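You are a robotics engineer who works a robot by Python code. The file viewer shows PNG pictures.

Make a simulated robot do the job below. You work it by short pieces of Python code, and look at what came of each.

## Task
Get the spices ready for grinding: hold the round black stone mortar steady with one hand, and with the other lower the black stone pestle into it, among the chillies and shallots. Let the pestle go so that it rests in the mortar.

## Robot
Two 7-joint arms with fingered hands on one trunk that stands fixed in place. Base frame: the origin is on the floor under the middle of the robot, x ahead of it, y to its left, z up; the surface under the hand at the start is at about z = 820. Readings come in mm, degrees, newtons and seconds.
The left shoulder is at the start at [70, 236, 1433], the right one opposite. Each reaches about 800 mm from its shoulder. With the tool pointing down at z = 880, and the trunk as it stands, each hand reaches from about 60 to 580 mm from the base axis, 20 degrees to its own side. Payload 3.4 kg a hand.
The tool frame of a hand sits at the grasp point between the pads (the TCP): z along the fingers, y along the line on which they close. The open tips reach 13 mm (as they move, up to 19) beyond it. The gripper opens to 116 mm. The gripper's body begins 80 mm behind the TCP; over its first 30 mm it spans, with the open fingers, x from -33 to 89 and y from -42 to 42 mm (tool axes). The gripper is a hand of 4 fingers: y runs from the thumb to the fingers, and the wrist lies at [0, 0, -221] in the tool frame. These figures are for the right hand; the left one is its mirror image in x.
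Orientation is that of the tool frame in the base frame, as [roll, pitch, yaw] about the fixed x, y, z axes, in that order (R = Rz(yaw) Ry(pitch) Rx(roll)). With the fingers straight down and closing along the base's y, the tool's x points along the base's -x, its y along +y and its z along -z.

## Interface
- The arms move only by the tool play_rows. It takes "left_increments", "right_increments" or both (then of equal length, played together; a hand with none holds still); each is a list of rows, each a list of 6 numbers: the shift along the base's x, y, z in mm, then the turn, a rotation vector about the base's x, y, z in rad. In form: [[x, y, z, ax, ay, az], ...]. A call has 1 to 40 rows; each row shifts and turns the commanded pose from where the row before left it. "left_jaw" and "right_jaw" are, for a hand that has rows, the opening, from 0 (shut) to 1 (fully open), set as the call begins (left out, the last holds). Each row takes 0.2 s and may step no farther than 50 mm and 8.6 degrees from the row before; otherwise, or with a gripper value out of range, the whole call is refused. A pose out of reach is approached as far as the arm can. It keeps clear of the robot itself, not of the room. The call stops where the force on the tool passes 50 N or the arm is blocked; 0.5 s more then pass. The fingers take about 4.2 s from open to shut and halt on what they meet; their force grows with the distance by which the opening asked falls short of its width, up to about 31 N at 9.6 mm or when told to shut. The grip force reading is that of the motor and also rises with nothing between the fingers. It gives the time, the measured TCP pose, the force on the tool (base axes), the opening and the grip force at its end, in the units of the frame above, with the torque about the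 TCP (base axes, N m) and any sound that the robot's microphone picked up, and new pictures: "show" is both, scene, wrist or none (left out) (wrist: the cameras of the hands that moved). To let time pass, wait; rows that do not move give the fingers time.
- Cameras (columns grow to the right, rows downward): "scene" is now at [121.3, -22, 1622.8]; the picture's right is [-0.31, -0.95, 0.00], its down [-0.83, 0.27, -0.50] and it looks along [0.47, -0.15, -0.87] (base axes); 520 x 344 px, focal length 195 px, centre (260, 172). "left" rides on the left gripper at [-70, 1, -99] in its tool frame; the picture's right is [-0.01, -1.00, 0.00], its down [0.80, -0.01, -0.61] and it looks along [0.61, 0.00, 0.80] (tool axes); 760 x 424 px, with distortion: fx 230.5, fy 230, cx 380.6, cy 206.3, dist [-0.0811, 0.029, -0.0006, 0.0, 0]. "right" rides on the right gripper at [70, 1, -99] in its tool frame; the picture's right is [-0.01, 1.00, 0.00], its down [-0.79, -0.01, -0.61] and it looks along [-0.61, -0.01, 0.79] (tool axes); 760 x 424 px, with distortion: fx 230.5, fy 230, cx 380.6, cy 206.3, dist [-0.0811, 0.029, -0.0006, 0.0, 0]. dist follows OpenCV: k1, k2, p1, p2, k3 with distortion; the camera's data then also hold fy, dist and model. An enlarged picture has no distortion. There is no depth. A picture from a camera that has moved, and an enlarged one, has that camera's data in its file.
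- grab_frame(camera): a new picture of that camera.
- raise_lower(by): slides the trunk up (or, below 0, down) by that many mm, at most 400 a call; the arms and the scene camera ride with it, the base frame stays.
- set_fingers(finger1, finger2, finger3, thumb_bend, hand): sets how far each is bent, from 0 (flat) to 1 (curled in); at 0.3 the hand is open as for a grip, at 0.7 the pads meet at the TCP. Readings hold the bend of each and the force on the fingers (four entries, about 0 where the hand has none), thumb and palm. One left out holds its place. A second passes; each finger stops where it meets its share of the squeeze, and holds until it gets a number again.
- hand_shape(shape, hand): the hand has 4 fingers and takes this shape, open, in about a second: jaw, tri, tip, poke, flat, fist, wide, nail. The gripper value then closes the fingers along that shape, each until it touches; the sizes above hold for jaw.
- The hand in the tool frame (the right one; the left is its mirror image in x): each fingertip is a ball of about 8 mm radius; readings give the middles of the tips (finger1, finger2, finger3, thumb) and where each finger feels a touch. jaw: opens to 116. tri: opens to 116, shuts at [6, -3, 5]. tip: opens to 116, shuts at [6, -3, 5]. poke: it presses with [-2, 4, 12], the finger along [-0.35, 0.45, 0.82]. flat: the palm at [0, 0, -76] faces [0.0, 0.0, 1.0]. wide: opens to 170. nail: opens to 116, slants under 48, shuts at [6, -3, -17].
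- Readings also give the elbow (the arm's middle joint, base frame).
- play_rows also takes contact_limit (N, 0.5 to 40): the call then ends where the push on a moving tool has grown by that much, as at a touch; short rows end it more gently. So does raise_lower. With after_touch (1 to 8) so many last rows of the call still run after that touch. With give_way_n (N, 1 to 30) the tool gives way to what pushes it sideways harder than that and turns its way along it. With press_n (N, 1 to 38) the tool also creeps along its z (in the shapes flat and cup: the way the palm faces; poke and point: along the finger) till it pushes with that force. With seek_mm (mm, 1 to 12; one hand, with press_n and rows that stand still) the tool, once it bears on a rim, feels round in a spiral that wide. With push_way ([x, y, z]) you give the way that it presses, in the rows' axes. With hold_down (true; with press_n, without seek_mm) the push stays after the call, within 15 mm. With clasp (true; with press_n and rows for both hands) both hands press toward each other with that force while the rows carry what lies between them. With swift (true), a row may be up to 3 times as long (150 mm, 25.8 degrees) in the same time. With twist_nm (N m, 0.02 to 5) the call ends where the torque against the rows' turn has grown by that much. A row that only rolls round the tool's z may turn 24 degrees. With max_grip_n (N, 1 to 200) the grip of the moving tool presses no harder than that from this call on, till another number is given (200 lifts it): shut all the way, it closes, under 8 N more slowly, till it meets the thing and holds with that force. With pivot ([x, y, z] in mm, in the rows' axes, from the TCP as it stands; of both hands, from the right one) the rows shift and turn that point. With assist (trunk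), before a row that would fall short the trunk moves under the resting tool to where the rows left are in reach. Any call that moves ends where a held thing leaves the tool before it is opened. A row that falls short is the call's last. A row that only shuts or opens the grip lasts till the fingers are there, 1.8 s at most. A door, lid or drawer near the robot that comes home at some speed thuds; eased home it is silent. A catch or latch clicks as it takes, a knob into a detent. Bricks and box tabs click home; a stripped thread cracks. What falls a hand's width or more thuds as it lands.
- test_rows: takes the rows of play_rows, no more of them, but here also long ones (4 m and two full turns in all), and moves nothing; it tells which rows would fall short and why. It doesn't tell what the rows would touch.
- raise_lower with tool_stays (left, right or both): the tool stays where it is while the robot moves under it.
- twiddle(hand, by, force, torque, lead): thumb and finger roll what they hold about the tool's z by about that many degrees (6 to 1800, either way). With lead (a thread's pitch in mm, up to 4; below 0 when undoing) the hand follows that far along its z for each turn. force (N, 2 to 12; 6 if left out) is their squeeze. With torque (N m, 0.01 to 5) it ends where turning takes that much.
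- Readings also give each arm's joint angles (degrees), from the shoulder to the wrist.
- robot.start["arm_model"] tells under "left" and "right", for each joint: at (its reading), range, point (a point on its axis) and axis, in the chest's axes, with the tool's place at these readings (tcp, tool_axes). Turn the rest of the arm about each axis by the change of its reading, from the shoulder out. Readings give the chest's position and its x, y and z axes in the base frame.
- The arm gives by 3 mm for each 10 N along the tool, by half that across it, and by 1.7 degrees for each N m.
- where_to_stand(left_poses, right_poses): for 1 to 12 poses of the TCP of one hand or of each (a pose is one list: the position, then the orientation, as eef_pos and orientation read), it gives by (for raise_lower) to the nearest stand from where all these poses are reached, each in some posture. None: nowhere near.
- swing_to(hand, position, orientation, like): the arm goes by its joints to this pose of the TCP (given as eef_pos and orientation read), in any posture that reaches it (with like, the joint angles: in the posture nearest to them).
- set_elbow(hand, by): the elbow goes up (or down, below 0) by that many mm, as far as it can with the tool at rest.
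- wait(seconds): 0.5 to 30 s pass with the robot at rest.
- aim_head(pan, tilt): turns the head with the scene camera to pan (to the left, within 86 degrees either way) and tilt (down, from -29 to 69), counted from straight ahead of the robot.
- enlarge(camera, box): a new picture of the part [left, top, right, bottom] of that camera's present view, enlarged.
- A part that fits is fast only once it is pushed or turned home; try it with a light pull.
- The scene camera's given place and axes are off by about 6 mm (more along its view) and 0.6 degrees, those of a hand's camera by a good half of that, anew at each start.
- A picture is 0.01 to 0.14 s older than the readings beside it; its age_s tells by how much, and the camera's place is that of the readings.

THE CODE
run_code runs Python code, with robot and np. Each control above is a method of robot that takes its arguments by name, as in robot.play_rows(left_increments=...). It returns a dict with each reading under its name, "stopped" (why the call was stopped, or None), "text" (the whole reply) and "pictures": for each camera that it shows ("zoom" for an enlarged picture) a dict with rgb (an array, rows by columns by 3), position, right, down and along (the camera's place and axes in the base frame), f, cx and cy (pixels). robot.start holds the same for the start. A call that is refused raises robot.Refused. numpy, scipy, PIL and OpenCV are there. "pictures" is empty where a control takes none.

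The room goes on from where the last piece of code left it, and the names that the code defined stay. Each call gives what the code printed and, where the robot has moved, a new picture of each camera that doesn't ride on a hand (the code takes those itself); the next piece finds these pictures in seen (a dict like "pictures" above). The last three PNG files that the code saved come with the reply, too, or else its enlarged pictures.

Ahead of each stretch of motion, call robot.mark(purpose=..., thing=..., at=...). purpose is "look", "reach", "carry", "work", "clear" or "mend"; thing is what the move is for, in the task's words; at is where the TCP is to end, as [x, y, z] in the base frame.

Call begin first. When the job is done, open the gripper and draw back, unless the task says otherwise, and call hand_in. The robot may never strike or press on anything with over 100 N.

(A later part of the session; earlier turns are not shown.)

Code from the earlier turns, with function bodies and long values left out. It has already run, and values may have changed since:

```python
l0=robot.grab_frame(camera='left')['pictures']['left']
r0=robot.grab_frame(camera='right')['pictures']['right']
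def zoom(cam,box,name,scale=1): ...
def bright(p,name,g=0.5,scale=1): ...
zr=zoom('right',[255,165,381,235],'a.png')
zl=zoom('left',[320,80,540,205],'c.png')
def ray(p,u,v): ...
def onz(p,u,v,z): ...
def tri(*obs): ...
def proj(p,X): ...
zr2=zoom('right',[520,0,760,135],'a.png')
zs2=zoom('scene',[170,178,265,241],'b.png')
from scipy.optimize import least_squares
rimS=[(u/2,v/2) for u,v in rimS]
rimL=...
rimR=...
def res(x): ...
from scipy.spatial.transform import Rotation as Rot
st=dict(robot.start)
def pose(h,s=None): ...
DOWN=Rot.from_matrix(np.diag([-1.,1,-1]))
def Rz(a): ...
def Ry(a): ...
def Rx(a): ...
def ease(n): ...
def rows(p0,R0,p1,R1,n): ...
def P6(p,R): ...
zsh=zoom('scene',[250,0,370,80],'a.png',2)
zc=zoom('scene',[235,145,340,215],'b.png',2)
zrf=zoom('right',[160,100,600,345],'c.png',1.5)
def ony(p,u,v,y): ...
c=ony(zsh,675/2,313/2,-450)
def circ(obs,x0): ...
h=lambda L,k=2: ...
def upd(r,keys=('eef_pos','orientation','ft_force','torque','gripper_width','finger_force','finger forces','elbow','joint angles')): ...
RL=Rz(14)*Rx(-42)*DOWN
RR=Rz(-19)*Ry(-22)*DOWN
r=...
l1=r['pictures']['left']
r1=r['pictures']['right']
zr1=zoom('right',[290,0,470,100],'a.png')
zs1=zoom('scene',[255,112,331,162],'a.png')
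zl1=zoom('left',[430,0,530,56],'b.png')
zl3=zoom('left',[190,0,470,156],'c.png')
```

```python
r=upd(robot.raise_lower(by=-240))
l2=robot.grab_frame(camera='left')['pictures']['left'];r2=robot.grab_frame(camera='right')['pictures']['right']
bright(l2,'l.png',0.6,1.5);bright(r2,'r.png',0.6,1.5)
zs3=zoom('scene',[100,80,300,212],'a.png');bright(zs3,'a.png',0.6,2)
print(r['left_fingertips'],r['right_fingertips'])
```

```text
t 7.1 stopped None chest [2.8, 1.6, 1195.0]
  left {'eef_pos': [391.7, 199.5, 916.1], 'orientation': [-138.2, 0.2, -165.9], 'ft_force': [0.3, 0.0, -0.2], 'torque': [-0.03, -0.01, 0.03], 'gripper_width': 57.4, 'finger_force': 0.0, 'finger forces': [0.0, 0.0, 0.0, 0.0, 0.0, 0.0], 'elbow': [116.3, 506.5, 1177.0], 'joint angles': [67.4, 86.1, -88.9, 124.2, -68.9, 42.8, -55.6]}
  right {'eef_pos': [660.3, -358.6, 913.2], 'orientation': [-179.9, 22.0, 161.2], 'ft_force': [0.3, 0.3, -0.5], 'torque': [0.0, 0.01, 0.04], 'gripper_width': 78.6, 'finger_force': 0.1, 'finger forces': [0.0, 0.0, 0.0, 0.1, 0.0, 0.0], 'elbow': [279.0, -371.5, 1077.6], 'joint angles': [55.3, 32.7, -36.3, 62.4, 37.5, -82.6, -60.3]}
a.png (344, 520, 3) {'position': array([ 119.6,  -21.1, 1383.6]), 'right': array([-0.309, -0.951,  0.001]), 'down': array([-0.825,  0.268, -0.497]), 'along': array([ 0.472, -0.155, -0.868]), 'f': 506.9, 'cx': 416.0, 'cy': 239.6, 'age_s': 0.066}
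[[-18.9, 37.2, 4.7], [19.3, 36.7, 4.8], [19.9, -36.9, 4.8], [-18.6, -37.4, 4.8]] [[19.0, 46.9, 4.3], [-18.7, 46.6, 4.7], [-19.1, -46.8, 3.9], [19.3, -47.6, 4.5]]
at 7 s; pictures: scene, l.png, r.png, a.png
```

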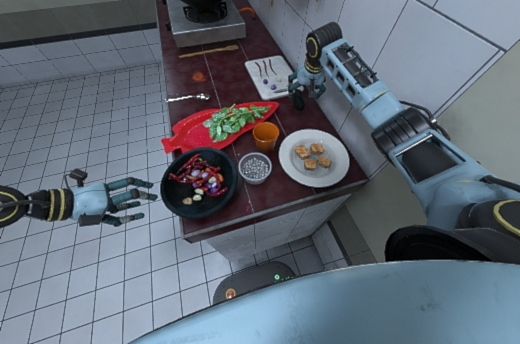

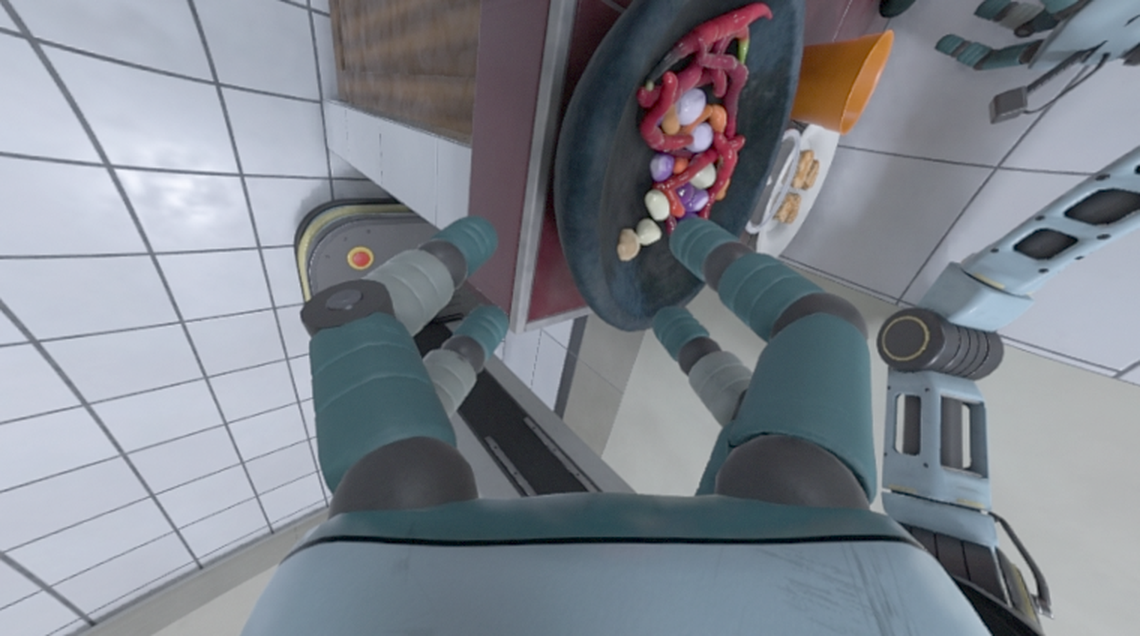

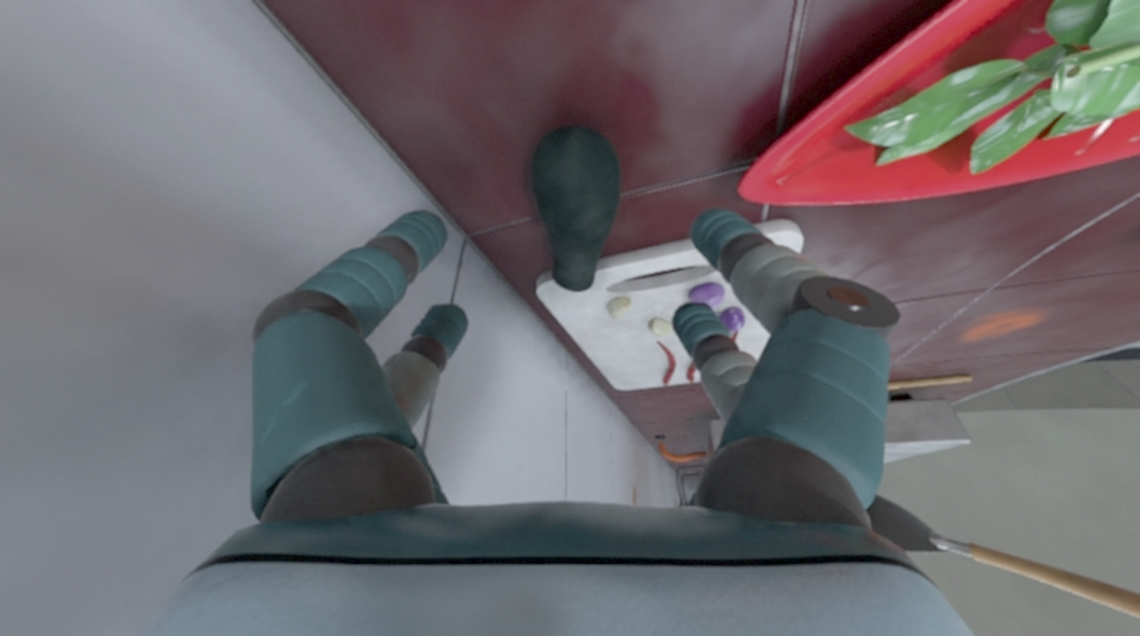

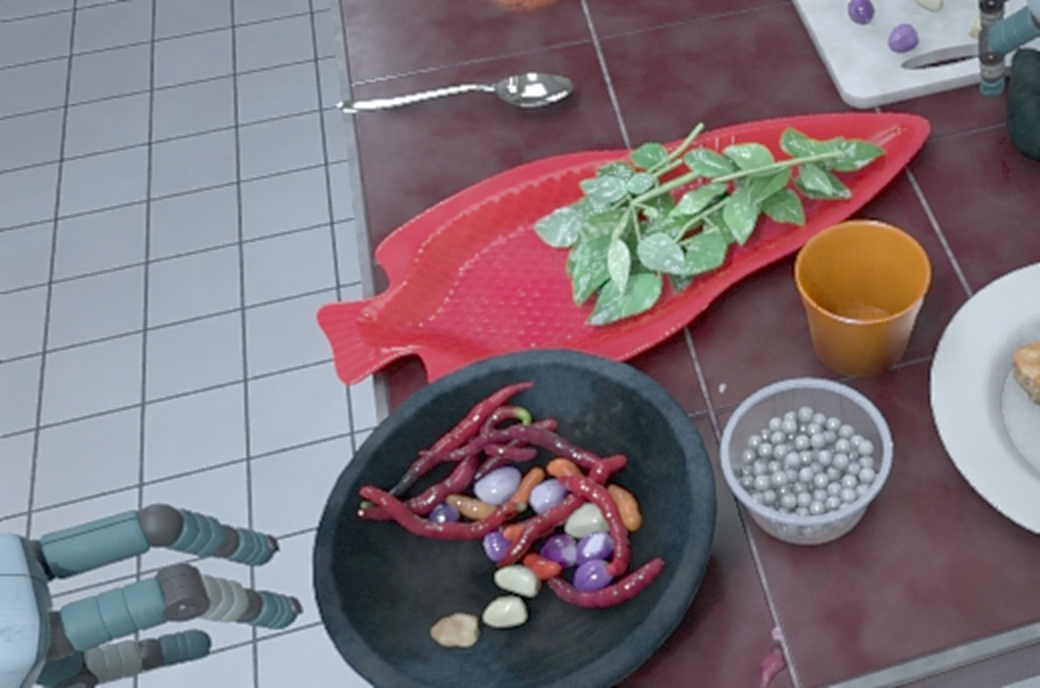

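```python
S,L,Rr='S','L','R'
obs={
'tip':[(S,zs2,509/2,104/2),(L,zl,418,90),(Rr,zr2,294,339),(L,zl3,661/1.5,95/1.5),(L,l2,771/1.5,17/1.5),(S,zs3,532/2,385/2)],
'shal':[(S,zs2,458/2,270/2),(L,zl,340,182),(Rr,zr2,423,185),(L,zl3,551/1.5,240/1.5),(L,l2,690/1.5,106/1.5),(S,zs3,497/2,485/2)],
'shal2':[(S,zs2,538/2,288/2),(L,zl,380,206),(Rr,zr2,385,142),(L,zl3,603/1.5,295/1.5),(L,l2,699/1.5,138/1.5),(S,zs3,548/2,497/2)],
'shal3':[(S,zs2,463/2,369/2),(L,zl,322,240),(L,zl3,529/1.5,341/1.5),(L,l2,662/1.5,167/1.5),(S,zs3,497/2,545/2)],
'shal4':[(S,zs2,611/2,422/2),(L,zl,391,298),(L,zl3,624/1.5,450/1.5),(S,zs3,592/2,575/2)],
'shal5':[(S,zs2,612/2,376/2),(L,zl,400,271),(L,zl3,631/1.5,408/1.5),(S,zs3,595/2,547/2)],
'chA':[(S,zs2,262/2,292/2),(L,zl,228,197),(Rr,zr2,662,187),(L,zl3,416/1.5,188/1.5),(L,l2,669/1.5,77/1.5),(S,zs3,365/2,492/2)],
'chB':[(S,zs2,650/2,232/2),(L,zl,461,203),(Rr,zr2,273,163),(L,zl3,701/1.5,302/1.5),(S,zs3,621/2,462/2)],
'chC':[(S,zs2,644/2,420/2),(L,zl,412,322),(L,zl3,661/1.5,476/1.5),(S,zs3,613/2,570/2)],
'chD':[(S,zs2,560/2,264/2),(L,zl,402,204),(L,zl3,634/1.5,289/1.5),(Rr,zr2,358,153)],
'nut':[(S,zs2,406/2,512/2),(L,zl,274,315),(L,zl3,474/1.5,464/1.5),(L,l2,628/1.5,245/1.5),(S,zs3,455/2,630/2)],
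'g1':[(S,zs2,480/2,480/2),(L,zl,314,304),(L,zl3,525/1.5,453/1.5),(L,l2,648/1.5,232/1.5),(S,zs3,505/2,612/2)],
'g2':[(S,zs2,496/2,427/2),(L,zl,329,277),(L,zl3,540/1.5,408/1.5),(L,l2,657/1.5,204/1.5),(S,zs3,518/2,581/2)],
'crumb':[(S,zs2,802/2,81/2),(L,zl,592,64),(L,zl3,780/1.5,173/1.5),(S,zs3,722/2,388/2),(Rr,zrf,869/1.5,12/1.5)],
'wall':[(Rr,zr1,207,194),(Rr,zr,163,221),(Rr,r2,469/1.5,237/1.5),(S,zs1,662/2,340/2),(L,zl1,471,29)],
'bsh':[(Rr,zr1,621,336),(Rr,zrf,516/1.5,365/1.5),(Rr,r2,707/1.5,294/1.5),(S,zs1,215/2,204/2)],
'bg':[(Rr,zr1,466,380),(Rr,zrf,441/1.5,363/1.5),(Rr,r2,620/1.5,307/1.5),(S,zs1,379/2,173/2)],
}
def corr(p,c):
    M=np.array([p['right'],p['down'],p['along']]).T
    M2=M@Rot.from_rotvec(np.radians(c[3:])).as_matrix()
    q=dict(p);q['position']=p['position']+M@c[:3];q['right'],q['down'],q['along']=M2.T
    return q
names=list(obs)
X0=np.array([tri(*[(p,u,v) for _,p,u,v in obs[n]])[0] for n in names])
ci={S:0,L:1,Rr:2}
def resid(x):
    C=x[:18].reshape(3,6);X=x[18:].reshape(-1,3);out=[]
    for n,P in zip(names,X):
        for c,p,u,v in obs[n]:
            o,d=ray(corr(p,C[ci[c]]),u,v);e=P-o
            out+=list((e-d*(e@d))/1.0)
    out+=list(C[0]/[4,4,6,.4,.4,.4])+list(C[1]/[2,2,3,.25,.25,.25])+list(C[2]/[2,2,3,.25,.25,.25])
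    return out
f=least_squares(resid,np.r_[np.zeros(18),X0.ravel()])
C=f.x[:18].reshape(3,6);print(C,np.std(f.fun))
PX=dict(zip(names,f.x[18:].reshape(-1,3)))
for n in names:print(n,PX[n])
cS=lambda p:corr(p,C[0]);cL=lambda p:corr(p,C[1]);cR=lambda p:corr(p,C[2])
def tips(hh,s=None):
    s=s or st;p,R=pose(hh,s);return p+R.apply(np.array(s[hh+'_fingertips']))
print(proj(cS(zs3),tips('left'))*2,proj(cL(l2),tips('left'))*1.5,proj(cR(r2),tips('right'))*1.5,proj(cL(l2),tips('right'))*1.5)
zl4=zoom('left',[240,0,640,224],'a.png');bright(zl4,'a.png',0.5,1.5)
zr4=zoom('right',[270,75,500,203],'b.png');bright(zr4,'b.png',0.5,1.5)
zs4=zoom('scene',[130,140,255,223],'c.png');bright(zs4,'c.png',0.5,2)
```

```text
[[-3.856 -4.641 12.509  0.523  0.034 -0.504]
 [-2.482  2.559 -0.731 -0.055 -0.346  0.036]
 [ 0.065  3.348  2.821 -0.171  0.042  0.11 ]] 0.4072437641443699
tip [523.788  40.097 877.86 ]
shal [469.489  72.938 862.16 ]
shal2 [454.59   46.827 860.713]
shal3 [432.324  79.202 859.212]
shal4 [395.078  31.293 864.494]
shal5 [412.903  27.344 861.441]
chA [470.284 138.199 888.005]
chB [460.374   1.142 868.824]
chC [386.863  19.075 879.399]
chD [458.659  35.468 866.43 ]
nut [384.001 106.298 867.769]
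g1 [389.33   80.324 862.404]
g2 [407.504  71.859 858.387]
crumb [526.202 -72.714 823.87 ]
wall [ 708.459 -447.954  822.746]
bsh [ 810.796 -300.943  838.709]
bg [ 808.945 -368.66   837.205]
[[194.047 646.76 ]
 [214.874 709.159]
 [280.671 616.92 ]
 [257.363 552.206]] [[464.899 235.494]
 [483.084 322.796]
 [665.952 325.225]
 [686.67  237.761]] [[715.937 226.388]
 [691.965 316.093]
 [452.935 320.316]
 [425.956 228.37 ]] [[ 975.186  -30.002]
 [1040.299  -90.004]
 [ 986.414    6.248]
 [ 942.711   43.834]]
a.png (422, 760, 3) {'position': array([444.2, 280. , 991.2]), 'right': array([ 0.188, -0.722,  0.666]), 'down': array([-0.869,  0.193,  0.455]), 'along': array([-0.457, -0.664, -0.591]), 'f': 408.7, 'cx': 268.1, 'cy': 387.6, 'age_s': 0.073}
b.png (422, 760, 3) {'position': array([ 563.8, -325.3,  979.7]), 'right': array([0.333, 0.943, 0.001]), 'down': array([ 0.48 , -0.17 ,  0.861]), 'along': array([ 0.812, -0.286, -0.509]), 'f': 727.1, 'cx': 365.0, 'cy': 431.9, 'age_s': 0.09}
c.png (344, 520, 3) {'position': array([ 119.6,  -21.1, 1383.6]), 'right': array([-0.309, -0.951,  0.001]), 'down': array([-0.825,  0.268, -0.497]), 'along': array([ 0.472, -0.155, -0.868]), 'f': 808.0, 'cx': 539.8, 'cy': 132.6, 'age_s': 0.066}
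at 7 s; pictures: a.png, b.png, c.png
```

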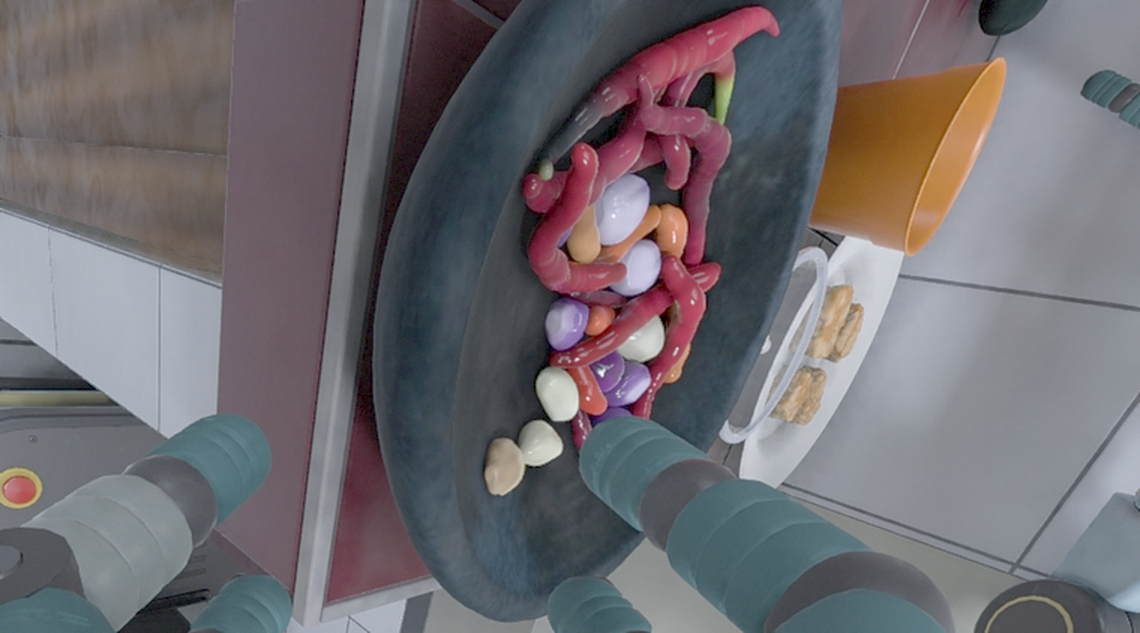

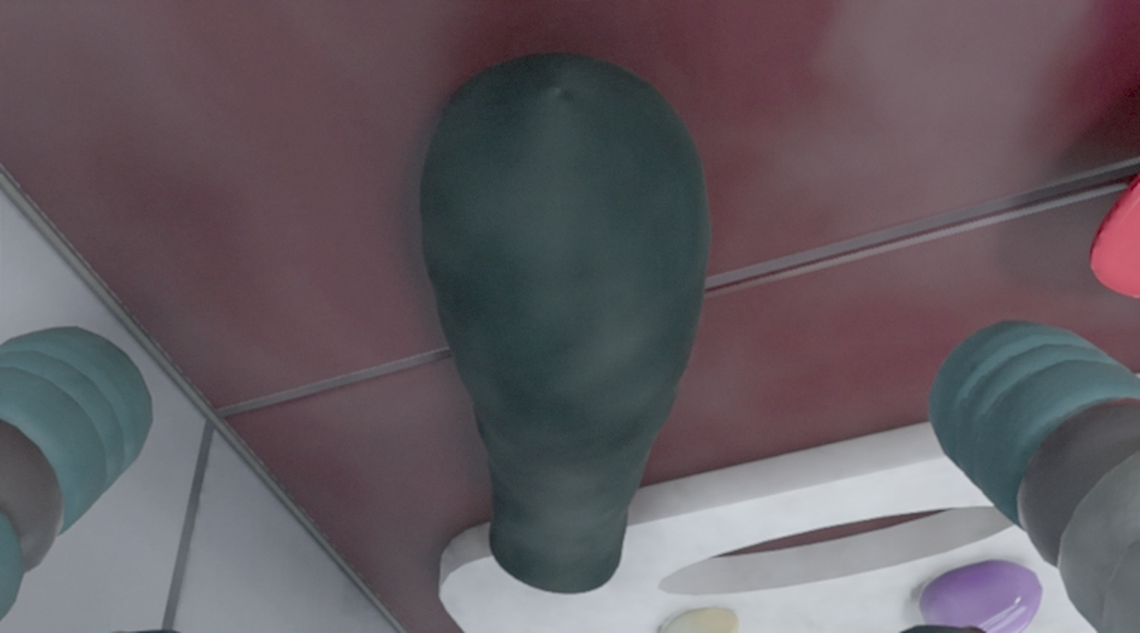

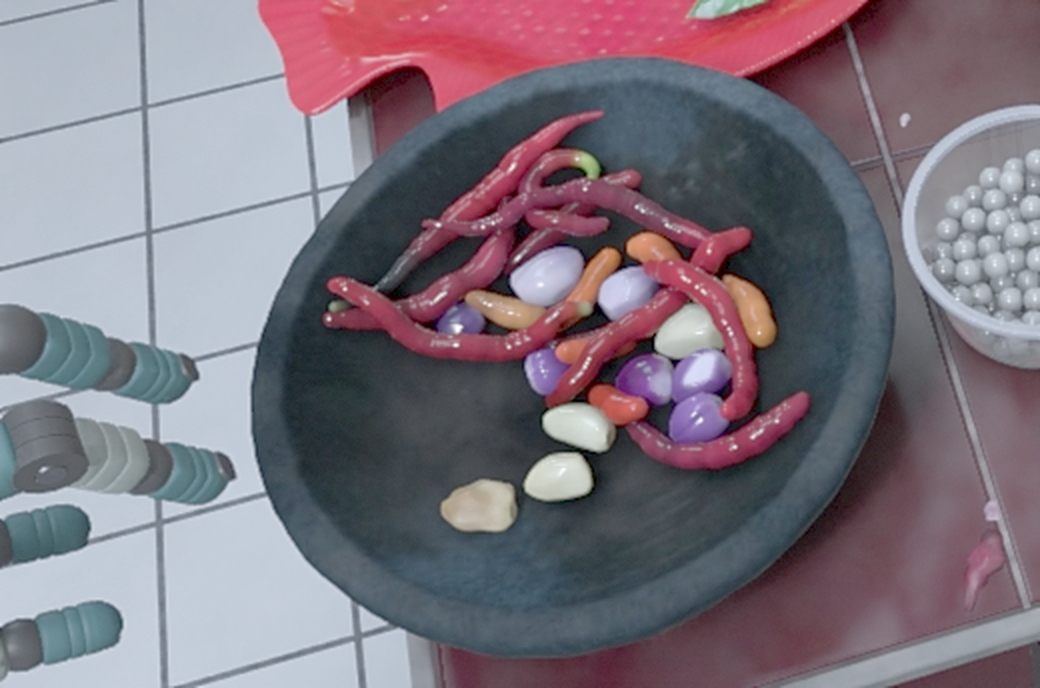

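```python
outS4=h([(252,390),(265,320),(300,245),(355,180),(430,120),(520,75),(620,57),(720,72),(800,112),(860,180),(893,280),(885,380),(845,470),(780,550),(700,612),(620,645),(530,658),(430,638),(350,598),(290,535),(262,465)])
inS4=h([(285,400),(300,320),(335,245),(420,150),(520,98),(620,80),(720,98),(800,160),(845,240),(855,320),(835,420),(780,505),(700,570),(610,607),(520,616),(430,595),(350,545),(300,470)])
outL3=h([(298,290),(310,195),(345,110),(400,45),(450,0),(655,0),(720,62),(770,160),(794,290),(780,410),(730,525),(660,592),(600,616),(440,582),(365,500),(315,390)],1.5)
inL3=h([(345,290),(358,200),(400,118),(470,55),(560,22),(640,35),(700,95),(745,190),(760,300),(745,410),(700,510),(400,490),(358,390)],1.5)
inL4=h([(455,400),(462,320),(485,235),(530,140),(590,60),(465,490),(495,560)],1.5)
outL4=h([(375,340),(385,255),(415,170),(460,85),(520,0),(380,440),(405,530),(450,598)],1.5)
def fit(obsl,x0):
    def model(x,a): return x[3]+x[4]*np.cos(2*a)+x[5]*np.sin(2*a)+x[6]*np.cos(3*a)+x[7]*np.sin(3*a)
    def res(x):
        out=[]
        for p,pts in obsl:
            for u,v in pts:
                q=onz(p,u,v,x[2])[:2]-x[:2];out.append(np.hypot(*q)-model(x,np.arctan2(q[1],q[0])))
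        return out
    f=least_squares(res,x0+[0]*4);print(f.x,np.std(f.fun));return f.x,model
xo,mo=fit([(cS(zs2),rimS),(cL(zl),rimL),(cR(zr2),rimR),(cS(zs4),outS4),(cL(zl3),outL3)],[432,60,880,113])
xi,mo=fit([(cS(zs4),inS4),(cL(zl3),inL3),(cL(zl4),inL4)],[432,60,880,100])
cen=xo[:2]
for nm,p,pts in (('outS4',cS(zs4),outS4),('outL',cL(zl),rimL),('outL3',cL(zl3),outL3),('outL4',cL(zl4),outL4),('inS4',cS(zs4),inS4),('inL3',cL(zl3),inL3),('inL4',cL(zl4),inL4)):
    for u,v in pts:
        q=[onz(p,u,v,z)[:2]-cen for z in (860,870,880,890)]
        a_=np.degrees(np.arctan2(q[2][1],q[2][0]))
        if 80<a_<125: print(nm,round(a_),[round(float(np.hypot(*w)),1) for w in q])
print('pestle')
print('pole',tri((cR(zr4),560/1.5,92/1.5),(cR(zr),407,104),(cS(zs1),494/2,481/2),(cL(zl1),363,121)))
print('far corners',tri((cR(zr1),351,277),(cR(zr),313,347),(cR(zr4),490/1.5,548/1.5)),tri((cR(zr1),422,284),(cR(zr),397,370),(cR(zr4),622/1.5,558/1.5)))
print('far top',tri((cR(zr1),388,297),(cR(zr),362,385),(cR(zr4),560/1.5,593/1.5),(cS(zs1),478/2,236/2)))
for p,prs in ((cR(zr4),[h([(440,120),(680,120)],1.5),h([(420,200),(708,215)],1.5),h([(437,300),(703,310)],1.5),h([(470,400),(672,410)],1.5),h([(490,480),(636,490)],1.5)]),(cR(zr1),[[(323,20),(456,20)],[(341,140),(443,140)],[(351,220),(426,220)]]),(cR(zr),[[(323,170),(471,170)],[(328,260),(446,265)]])):
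    for a_,b_ in prs:
        A,B=onz(p,*a_,842),onz(p,*b_,842);print((A+B)/2,np.linalg.norm(A-B).round(1))
```

```text
[434.246  60.926 879.998 112.763   2.068  -2.252  -0.228  -0.157] 1.5058296438880896
[433.985  62.794 881.098  98.258   4.176  -1.603  -0.144  -1.845] 2.507583108665592
outS4 86 [119.8, 115.0, 110.5, 106.3]
outS4 116 [115.3, 113.7, 112.4, 111.5]
outS4 101 [116.6, 113.4, 110.5, 108.0]
outL 92 [113.5, 112.4, 111.6, 110.9]
outL 113 [117.6, 114.7, 112.1, 109.6]
outL3 90 [106.2, 109.3, 112.5, 115.6]
outL3 125 [110.0, 111.6, 113.4, 115.3]
outL3 105 [107.0, 109.8, 112.6, 115.5]
outL4 94 [107.7, 116.3, 124.8, 133.5]
outL4 87 [108.3, 116.9, 125.6, 134.3]
outL4 106 [106.9, 114.4, 122.3, 130.4]
outL4 121 [108.4, 112.9, 118.5, 125.2]
inS4 89 [108.0, 103.7, 99.8, 96.2]
inS4 125 [101.9, 101.5, 101.4, 101.7]
inS4 105 [105.1, 102.5, 100.3, 98.5]
inL3 88 [90.7, 94.3, 97.8, 101.4]
inL3 106 [92.0, 95.2, 98.4, 101.6]
inL4 104 [75.5, 85.4, 95.8, 106.5]
inL4 92 [74.8, 85.9, 97.1, 108.3]
inL4 81 [74.7, 85.7, 96.7, 107.9]
inL4 122 [81.1, 86.7, 94.0, 102.6]
pestle
pole (array([ 650.4, -352.7,  845.1]), [0.9, 0.2, 1.7, 1.2])
far corners (array([ 747.4, -401.8,  841.6]), [0.7, 0.4, 1.1]) (array([ 759.1, -375.4,  842. ]), [0.8, 0.7, 1.0])
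far top (array([ 756.1, -387.5,  850.5]), [0.8, 2.9, 2.3, 0.2])
[ 656.006 -355.516  842.   ] 33.1
[ 669.639 -359.384  842.   ] 43.1
[ 687.676 -364.486  842.   ] 43.7
[ 710.012 -371.742  842.   ] 37.0
[ 731.286 -380.517  842.   ] 29.5
[ 676.872 -360.294  842.   ] 43.6
[ 708.547 -370.233  842.   ] 36.7
[ 732.708 -379.901  842.   ] 28.9
[ 675.847 -360.799  842.   ] 45.1
[ 711.553 -370.097  842.   ] 37.5
at 7 s; pictures: none, as the robot has not moved
```

```python
RL=Rz(14)*Rx(-47)*DOWN
GL=np.r_[cen+95*np.array([np.cos(np.radians(104)),np.sin(np.radians(104))]),866.8];print(GL)
tr=robot.test_rows(left_increments=rows(*pose('left'),GL,RL,8));print(tr['text'])
print(GL+RL.apply(np.array(st['left_fingertips'])))
for t in (18,19,20,21,22):
    RR=Rz(-17)*Ry(-t)*DOWN
    GR=np.array([694.2,-366.5,841.0])-4.5*RR.as_matrix()[:,2]
    tr=robot.test_rows(right_increments=rows(*pose('right'),GR,RR,8));print(t,GR,tr['text'])
    W=GR-221*RR.as_matrix()[:,2];print('reach',np.linalg.norm(W-np.array([68,-235,1195])))
print(GR+RR.apply(np.array(st['right_fingertips'])))
m=robot.start['arm_model']['right']
def fk(hh,q):
    m=robot.start['arm_model'][hh];P=np.array(m['point']+[m['tcp']],float);A=np.array(m['axis'],float)
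    for i in range(7):
        R=Rot.from_rotvec(A[i]/np.linalg.norm(A[i])*np.radians(q[i]-m['at'][i]))
        P[i+1:]=P[i]+R.apply(P[i+1:]-P[i])
        if i<6:A[i+1:]=R.apply(A[i+1:])
    return P
for e in (2,10,20,25,30,35,40,50,62):
    q=list(st['right_joint angles']);q[3]=e;P=fk('right',q);print(e,np.linalg.norm(P[5]-P[1]).round(1))
```

```text
[411.263 153.104 866.8  ]
every row is in reach
left fingertips at the last pose, as now bent (base frame): [[425.0, 179.0, 836.0], [388.0, 170.0, 836.0], [400.0, 121.0, 890.0], [437.0, 130.0, 890.0]]
[[424.296 178.958 836.388]
 [387.331 169.315 836.686]
 [398.892 120.465 890.513]
 [436.331 129.449 890.879]]
18 [ 692.87  -366.093  845.28 ] every row is in reach
right fingertips at the last pose, as now bent (base frame): [[692.0, -316.0, 835.0], [726.0, -327.0, 847.0], [698.0, -417.0, 847.0], [664.0, -407.0, 834.0]]
reach 587.30629973038
19 [ 692.799 -366.072  845.255] every row is in reach
right fingertips at the last pose, as now bent (base frame): [[692.0, -316.0, 835.0], [726.0, -327.0, 847.0], [698.0, -417.0, 847.0], [664.0, -407.0, 834.0]]
reach 583.999815217312
20 [ 692.728 -366.05   845.229] every row is in reach
right fingertips at the last pose, as now bent (base frame): [[692.0, -316.0, 834.0], [726.0, -327.0, 847.0], [698.0, -417.0, 847.0], [664.0, -407.0, 833.0]]
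reach 580.738637077291
21 [ 692.658 -366.029  845.201] every row is in reach
right fingertips at the last pose, as now bent (base frame): [[692.0, -316.0, 834.0], [726.0, -327.0, 848.0], [698.0, -417.0, 848.0], [664.0, -407.0, 833.0]]
reach 577.5245345437684
22 [ 692.588 -366.007  845.172] every row is in reach
right fingertips at the last pose, as now bent (base frame): [[692.0, -316.0, 834.0], [726.0, -327.0, 848.0], [698.0, -417.0, 848.0], [664.0, -407.0, 833.0]]
reach 574.3592851034002
[[ 690.994 -316.477  834.068]
 [ 724.477 -327.027  847.82 ]
 [ 697.237 -416.367  848.711]
 [ 663.17  -406.788  833.77 ]]
2 578.0
10 579.9
20 578.3
25 575.9
30 572.3
35 567.7
40 562.0
50 547.4
62 524.4
at 7 s; pictures: scene
```

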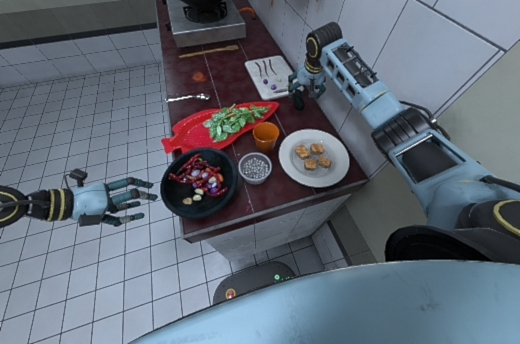

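```python
RR=Rz(-17)*Ry(-22)*DOWN
GR=np.array([694.2,-366.5,841.0])-4.5*RR.as_matrix()[:,2]
robot.mark(purpose='reach',thing='black stone pestle (right hand) and mortar (left hand)',at=GR.tolist())
r=upd(robot.play_rows(left_increments=rows(*pose('left'),GL,RL,8),right_increments=rows(*pose('right'),GR,RR,8),contact_limit=6,show='wrist'))
l3=r['pictures']['left'];r3=r['pictures']['right']
bright(l3,'l.png',0.55,1.5);bright(r3,'r.png',0.55,1.5)
print(tips('left'),tips('right'))
zs5=zoom('scene',[120,60,350,212],'a.png');bright(zs5,'a.png',0.6,2)
```

```text
t 10.9 stopped None chest [3.2, 1.7, 1195.1]
  left {'eef_pos': [412.0, 153.9, 866.2], 'orientation': [-133.2, -0.2, -166.0], 'ft_force': [0.5, 0.2, -0.5], 'torque': [0.0, 0.0, -0.03], 'gripper_width': 57.4, 'finger_force': 0.1, 'finger forces': [0.0, 0.1, 0.1, 0.1, 0.1, 0.0], 'elbow': [157.8, 490.3, 1143.7], 'joint angles': [61.0, 74.1, -91.4, 116.0, -68.5, 32.3, -59.3]}
  right {'eef_pos': [693.2, -366.6, 844.8], 'orientation': [-179.8, 22.1, 162.8], 'ft_force': [0.2, -0.7, 0.2], 'torque': [-0.01, 0.02, 0.02], 'gripper_width': 78.6, 'finger_force': 0.1, 'finger forces': [0.0, 0.0, 0.0, 0.0, 0.1, 0.1], 'elbow': [306.0, -322.5, 1088.5], 'joint angles': [61.3, 22.0, -38.3, 33.4, 35.9, -65.9, -70.7]}
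[[424.904 179.831 835.799]
 [387.94  170.187 836.229]
 [399.729 121.201 889.882]
 [437.169 130.183 890.113]] [[ 691.852 -317.103  833.516]
 [ 725.274 -327.764  847.33 ]
 [ 697.605 -416.969  848.524]
 [ 663.595 -407.28   833.523]]
a.png (344, 520, 3) {'position': array([ 119.9,  -21. , 1383.7]), 'right': array([-0.309, -0.951,  0.001]), 'down': array([-0.826,  0.268, -0.497]), 'along': array([ 0.472, -0.155, -0.868]), 'f': 440.8, 'cx': 316.5, 'cy': 253.4, 'age_s': 0.064}
at 11 s; pictures: scene, l.png, r.png, a.png
```

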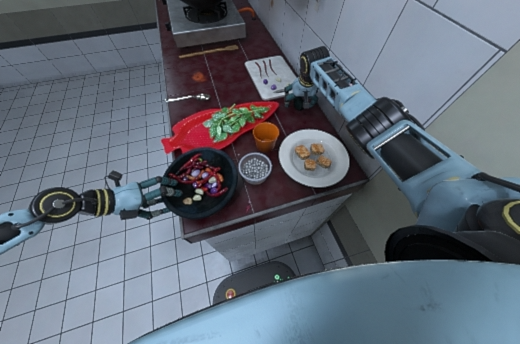

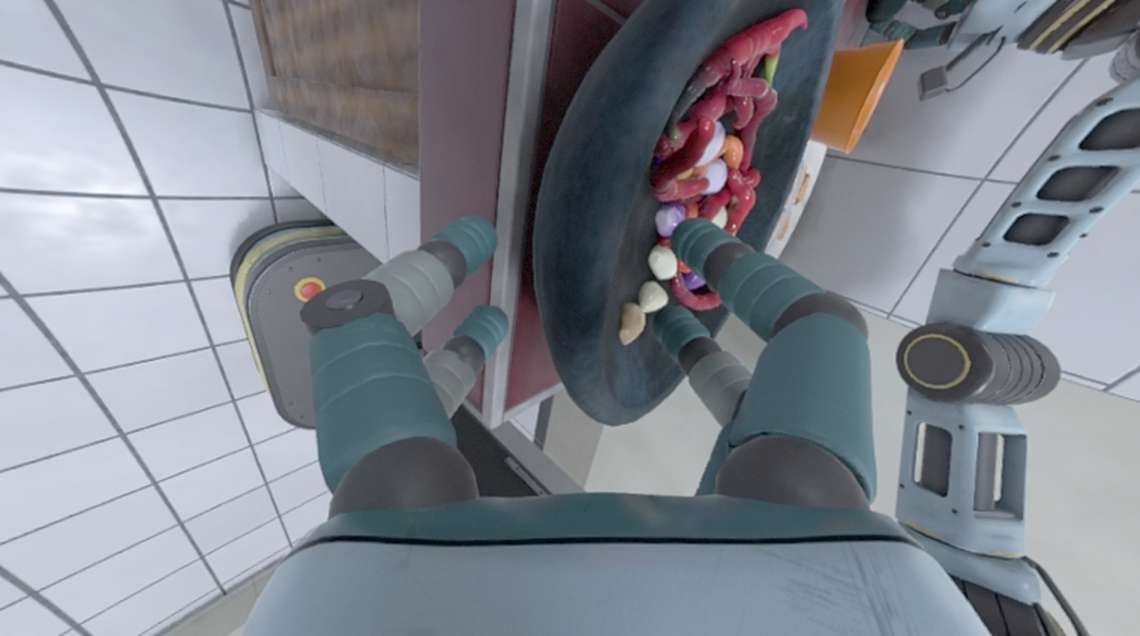

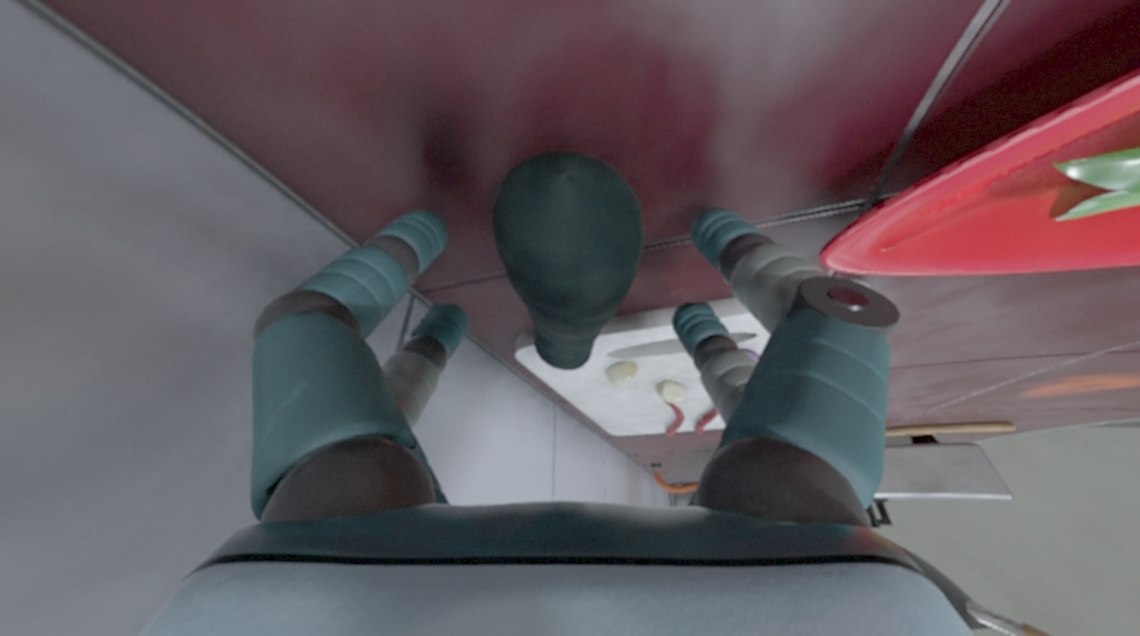

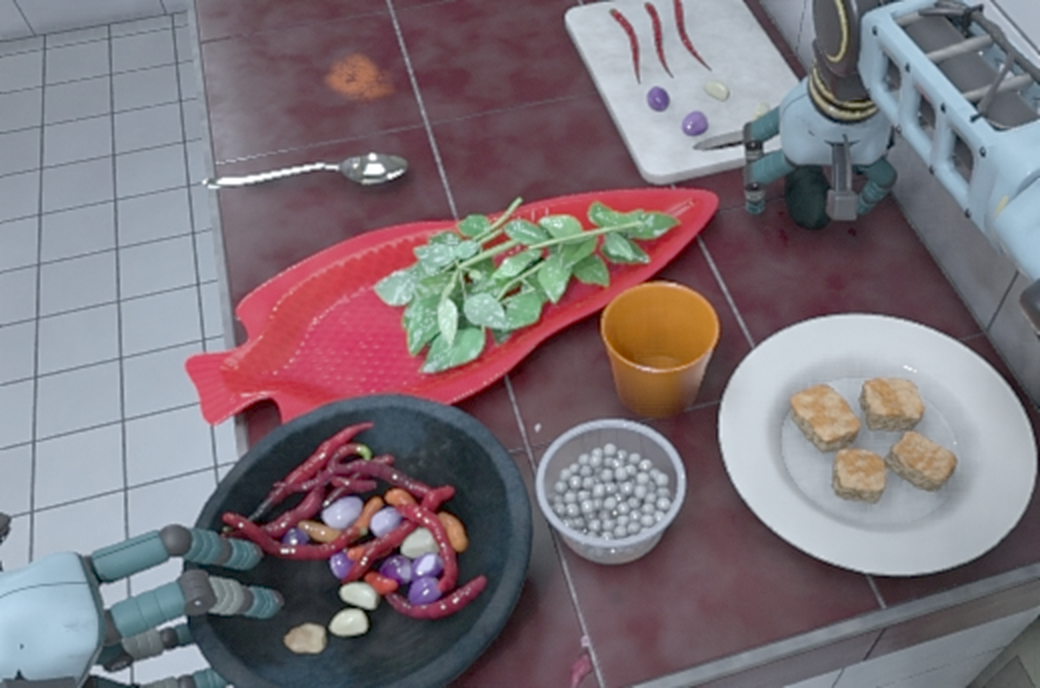

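```python
for u,v in h([(533,260),(537,200),(552,145),(538,320),(553,370)],1.5):
    q=[onz(cL(l3),u,v,z)[:2]-cen for z in (840,850,860,870)]
    print(round(np.degrees(np.arctan2(q[2][1],q[2][0]))),[round(float(np.hypot(*w)),1) for w in q])
pL,RLm=pose('left')
# silhouette in tool frame where the ray passes the fingertip planes
for u,v in h([(534,235),(538,320),(655,235),(472,240),(697,243),(483,328),(675,330)],1.5):
    o,d=ray(cL(l3),u,v);o=RLm.inv().apply(o-pL);d=RLm.inv().apply(d)
    print([ (o+d*(z-o[2])/d[2]).round(1).tolist() for z in (-8,0,5)])
```

```text
96 [94.4, 103.0, 112.1, 121.5]
86 [94.1, 103.7, 113.4, 123.2]
79 [93.0, 102.8, 112.6, 122.5]
108 [98.3, 103.8, 110.8, 118.8]
125 [110.0, 109.2, 111.3, 115.9]
[[-24.0, 14.1, -8.0], [-20.2, 15.1, 0.0], [-17.8, 15.6, 5.0]]
[[8.2, 14.5, -8.0], [14.7, 15.5, 0.0], [18.8, 16.1, 5.0]]
[[-24.4, -21.4, -8.0], [-20.7, -23.5, 0.0], [-18.3, -24.8, 5.0]]
[[-22.3, 32.7, -8.0], [-18.4, 35.2, 0.0], [-15.9, 36.8, 5.0]]
[[-22.0, -34.4, -8.0], [-18.1, -37.6, 0.0], [-15.7, -39.7, 5.0]]
[[12.1, 34.4, -8.0], [19.0, 37.1, 0.0], [23.3, 38.8, 5.0]]
[[12.3, -34.2, -8.0], [19.2, -37.4, 0.0], [23.5, -39.4, 5.0]]
at 11 s; pictures: none, as the robot has not moved
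```

```python
robot.mark(purpose='work',thing='hold the black stone mortar steady',at=(pL+1.5*RLm.as_matrix()[:,1]).tolist())
d=(1.5*RLm.as_matrix()[:,1]).tolist()
r=upd(robot.play_rows(left_increments=[d+[0,0,0]]+[[0]*6]*8,left_jaw=0,max_grip_n=14,show='wrist'))
print(r['text'])
l4=r['pictures']['left'];bright(l4,'l.png',0.55,1.5)
```

```text
t 13.0 stopped None chest [2.9, 1.9, 1195.1]
  left {'eef_pos': [411.6, 154.4, 865.8], 'orientation': [-132.8, -0.5, -166.0], 'ft_force': [-1.3, 1.6, -0.8], 'torque': [0.09, -0.03, -0.04], 'gripper_width': 21.3, 'finger_force': 14.0, 'finger forces': [11.6, 12.7, 10.5, 0.0, 13.3, 0.0], 'elbow': [160.2, 488.2, 1144.3], 'joint angles': [60.5, 74.1, -91.1, 115.6, -67.2, 32.3, -60.6]}
  right {'eef_pos': [692.9, -366.5, 844.7], 'orientation': [-179.8, 22.1, 162.8], 'ft_force': [1.0, 0.4, -0.1], 'torque': [0.04, -0.01, 0.02], 'gripper_width': 78.6, 'finger_force': 0.1, 'finger forces': [0.0, 0.1, 0.1, 0.0, 0.1, 0.0], 'elbow': [306.0, -322.5, 1088.5], 'joint angles': [61.3, 22.0, -38.3, 33.4, 35.9, -65.9, -70.7]}
time: 13.0
left_eef_pos: [411.6, 154.4, 865.8]
left_orientation: [-132.8, -0.5, -166.0]
left_ft_force: [-1.3, 1.6, -0.8]
left_mean force: [-0.22, 0.18, 0.15]
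left_torque: [0.09, -0.03, -0.04]
left_gripper_width: 21.3
left_finger_force: 14.0
left_shape: jaw
left_bend: [0.64, 0.63, 0.64, 0.63]
left_finger forces: [11.6, 12.7, 10.5, 0.0, 13.3, 0.0]
left_fingertips: [[-19.7, 17.3, 4.2], [18.8, 18.3, 4.0], [18.1, -16.8, 4.1], [-18.2, -17.3, 3.9]]
left_touch: [[-18.2, 12.8, 5.2], [18.0, 14.1, 5.6], [18.8, -11.8, 5.0], [-18.4, -12.0, 5.7]]
left_joint angles: [60.5, 74.1, -91.1, 115.6, -67.2, 32.3, -60.6]
left_elbow: [160.2, 488.2, 1144.3]
right_eef_pos: [692.9, -366.5, 844.7]
right_orientation: [-179.8, 22.1, 162.8]
right_ft_force: [1.0, 0.4, -0.1]
right_mean force: [-0.07, -0.1, -0.13]
right_torque: [0.04, -0.01, 0.02]
right_gripper_width: 78.6
right_finger_force: 0.1
right_shape: jaw
right_bend: [0.43, 0.43, 0.43, 0.42]
right_finger forces: [0.0, 0.1, 0.1, 0.0, 0.1, 0.0]
right_fingertips: [[19.0, 46.9, 4.3], [-18.7, 46.6, 4.7], [-19.1, -46.8, 3.9], [19.3, -47.6, 4.5]]
right_joint angles: [61.3, 22.0, -38.3, 33.4, 35.9, -65.9, -70.7]
right_elbow: [306.0, -322.5, 1088.5]
left joints allow a turn about the tool's z of: [110.0, -260.0]
trunk travel left (down, up): [-700.0, 240.0]
chest position: [2.9, 1.9, 1195.1]
chest axes: [[1.0, 0.0001, -0.0026], [-0.0001, 1.0, -0.0005], [0.0026, 0.0005, 1.0]]
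head pan, tilt: [-18.0, 60.1]
at 13 s; pictures: scene, l.png
```

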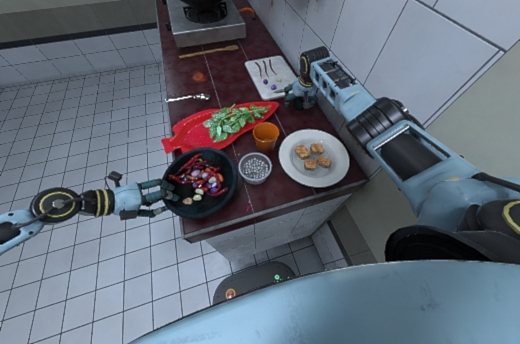

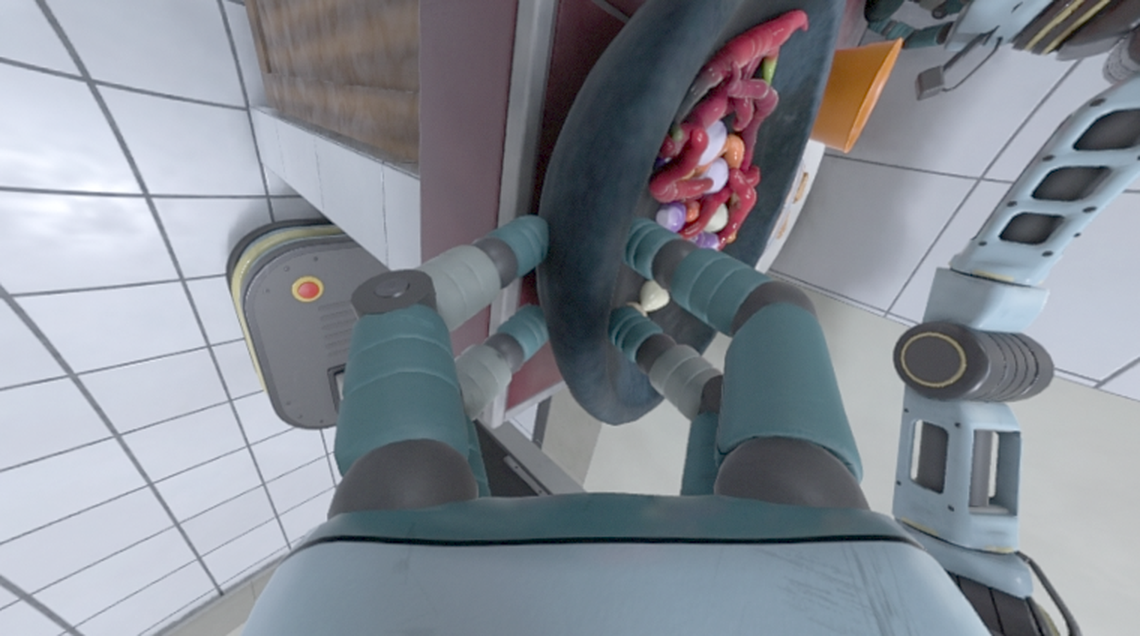

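```python
robot.mark(purpose='reach',thing='black stone pestle',at=st['right_eef_pos'])
r=upd(robot.play_rows(right_increments=[[0]*6]*9,right_jaw=0,max_grip_n=16,show='wrist'))
print(r['text'])
r4=r['pictures']['right'];bright(r4,'r.png',0.55,1.5)
```

```text
t 17.2 stopped None chest [2.4, 2.0, 1195.1]
  left {'eef_pos': [411.6, 154.4, 865.8], 'orientation': [-132.8, -0.3, -166.0], 'ft_force': [-0.6, 0.8, 0.7], 'torque': [0.04, 0.0, -0.04], 'gripper_width': 21.3, 'finger_force': 14.5, 'finger forces': [11.8, 12.7, 10.6, 0.0, 13.2, 0.0], 'elbow': [160.2, 488.2, 1144.3], 'joint angles': [60.5, 74.0, -91.1, 115.5, -67.2, 32.3, -60.6]}
  right {'eef_pos': [694.5, -364.9, 847.7], 'orientation': [-179.7, 22.4, 162.8], 'ft_force': [1.0, -2.0, 3.5], 'torque': [-0.02, -0.11, -0.05], 'gripper_width': 33.5, 'finger_force': 16.5, 'finger forces': [13.8, 12.7, 10.7, 0.0, 16.2, 0.1], 'elbow': [309.5, -321.1, 1087.6], 'joint angles': [61.3, 22.1, -38.3, 33.7, 35.8, -65.8, -70.5]}
time: 17.2
left_eef_pos: [411.6, 154.4, 865.8]
left_orientation: [-132.8, -0.3, -166.0]
left_ft_force: [-0.6, 0.8, 0.7]
left_mean force: [-1.26, 0.93, 0.18]
left_torque: [0.04, 0.0, -0.04]
left_gripper_width: 21.3
left_finger_force: 14.5
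left_shape: jaw
left_bend: [0.64, 0.63, 0.64, 0.63]
left_finger forces: [11.8, 12.7, 10.6, 0.0, 13.2, 0.0]
left_fingertips: [[-19.7, 17.3, 4.2], [18.8, 18.3, 4.0], [18.1, -16.8, 4.1], [-18.2, -17.3, 3.9]]
left_touch: [[-17.4, 13.2, 5.4], [17.7, 13.7, 6.9], [18.9, -12.0, 5.3], [-19.0, -12.8, 5.1]]
left_joint angles: [60.5, 74.0, -91.1, 115.5, -67.2, 32.3, -60.6]
left_elbow: [160.2, 488.2, 1144.3]
right_eef_pos: [694.5, -364.9, 847.7]
right_orientation: [-179.7, 22.4, 162.8]
right_ft_force: [1.0, -2.0, 3.5]
right_mean force: [0.27, -0.39, 1.61]
right_torque: [-0.02, -0.11, -0.05]
right_gripper_width: 33.5
right_finger_force: 16.5
right_shape: jaw
right_bend: [0.58, 0.64, 0.65, 0.57]
right_finger forces: [13.8, 12.7, 10.7, 0.0, 16.2, 0.1]
right_fingertips: [[18.7, 26.3, 4.5], [-19.0, 17.4, 3.6], [-18.6, -16.6, 3.2], [18.4, -25.3, 3.8]]
right_touch: [[17.2, 21.3, 3.7], [-16.3, 14.0, 6.1], [-15.8, -13.8, 8.5], [18.0, -21.4, 3.5]]
right_joint angles: [61.3, 22.1, -38.3, 33.7, 35.8, -65.8, -70.5]
right_elbow: [309.5, -321.1, 1087.6]
right joints allow a turn about the tool's z of: [250.0, -100.0]
trunk travel left (down, up): [-700.0, 240.0]
chest position: [2.4, 2.0, 1195.1]
chest axes: [[1.0, 0.0, -0.0022], [0.0, 1.0, -0.0006], [0.0022, 0.0006, 1.0]]
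head pan, tilt: [-18.0, 60.1]
at 17 s; pictures: scene, r.png
```

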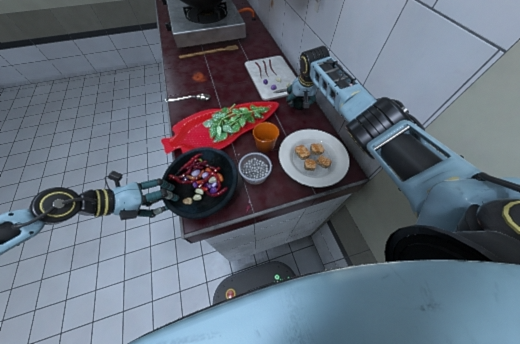

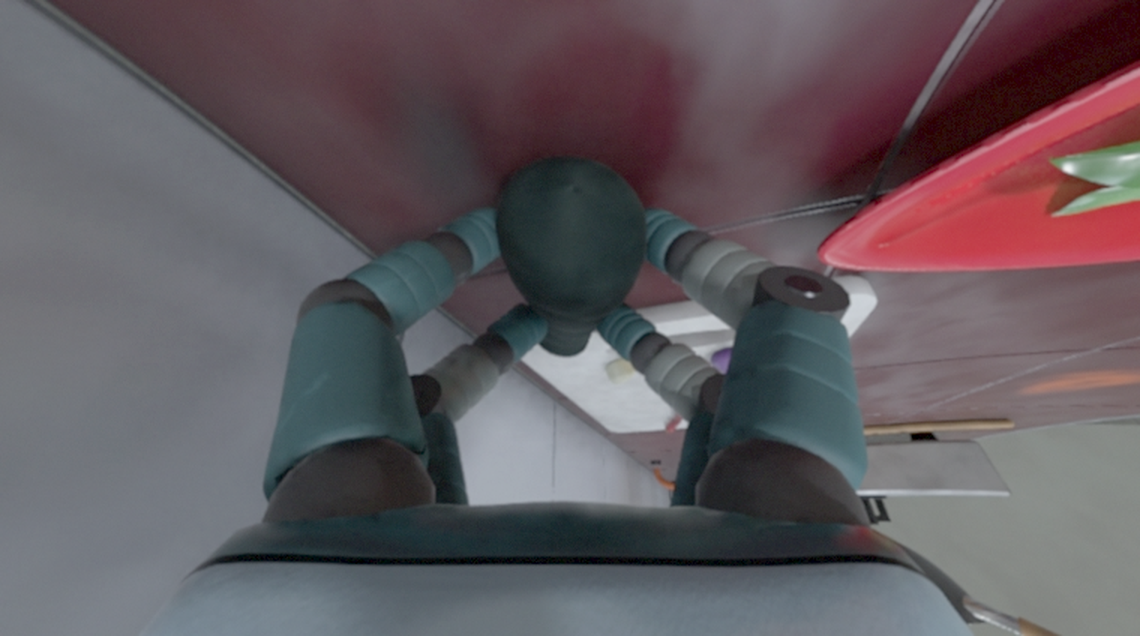

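```python
zr5=zoom('right',[230,85,530,253],'a.png');bright(zr5,'a.png',0.5,1.5)
zl5=zoom('left',[550,0,650,56],'b.png');bright(zl5,'b.png',0.5,1.5)
zs6=zoom('scene',[265,70,341,120],'c.png');bright(zs6,'c.png',0.5,2)
print(tips('right'))
pR,RRm=pose('right')
print(pR+RRm.apply(np.array(st['right_touch'])))
ax=np.array([np.cos(np.radians(-17)),np.sin(np.radians(-17)),0])
def ons(p,u,v,s):
    o,d=ray(p,u,v);return o+d*(s-(o-[650.4,-352.7,0])@ax)/(d@ax)
print('pole before',ons(cR(r3),568/1.5,177/1.5,0),'after',ons(cR(r4),573/1.5,187/1.5,0))
print('top of far end before',ons(cR(r3),564/1.5,369/1.5,111),'after',ons(cR(r4),564/1.5,356/1.5,111))
```

```text
a.png (422, 760, 3) {'position': array([ 596. , -334.1,  910.8]), 'right': array([ 0.306,  0.952, -0.003]), 'down': array([ 0.48 , -0.152,  0.864]), 'along': array([ 0.822, -0.266, -0.503]), 'f': 553.1, 'cx': 381.5, 'cy': 305.1, 'age_s': 0.085}
b.png (422, 760, 3) {'position': array([461.9, 241.2, 931.6]), 'right': array([ 0.177, -0.657,  0.733]), 'down': array([-0.875,  0.236,  0.423]), 'along': array([-0.451, -0.716, -0.532]), 'f': 1593.1, 'cx': -1214.5, 'cy': 1511.2, 'age_s': 0.068}
c.png (344, 520, 3) {'position': array([ 119.1,  -20.7, 1383.8]), 'right': array([-0.309, -0.951,  0.001]), 'down': array([-0.825,  0.268, -0.497]), 'along': array([ 0.473, -0.155, -0.868]), 'f': 1333.9, 'cx': -34.2, 'cy': 698.8, 'age_s': 0.094}
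[[ 687.442 -335.209  836.286]
 [ 717.764 -353.907  851.528]
 [ 707.147 -386.209  851.91 ]
 [ 672.097 -384.47   837.298]]
[[ 686.989 -340.298  837.622]
 [ 715.274 -356.709  848.204]
 [ 707.429 -383.395  845.929]
 [ 673.502 -380.821  837.708]]
pole before [ 650.283 -353.083  843.518] after [ 650.851 -351.225  849.3  ]
top of far end before [ 755.188 -389.606  849.191] after [ 755.357 -389.054  844.768]
at 17 s; pictures: a.png, b.png, c.png
```

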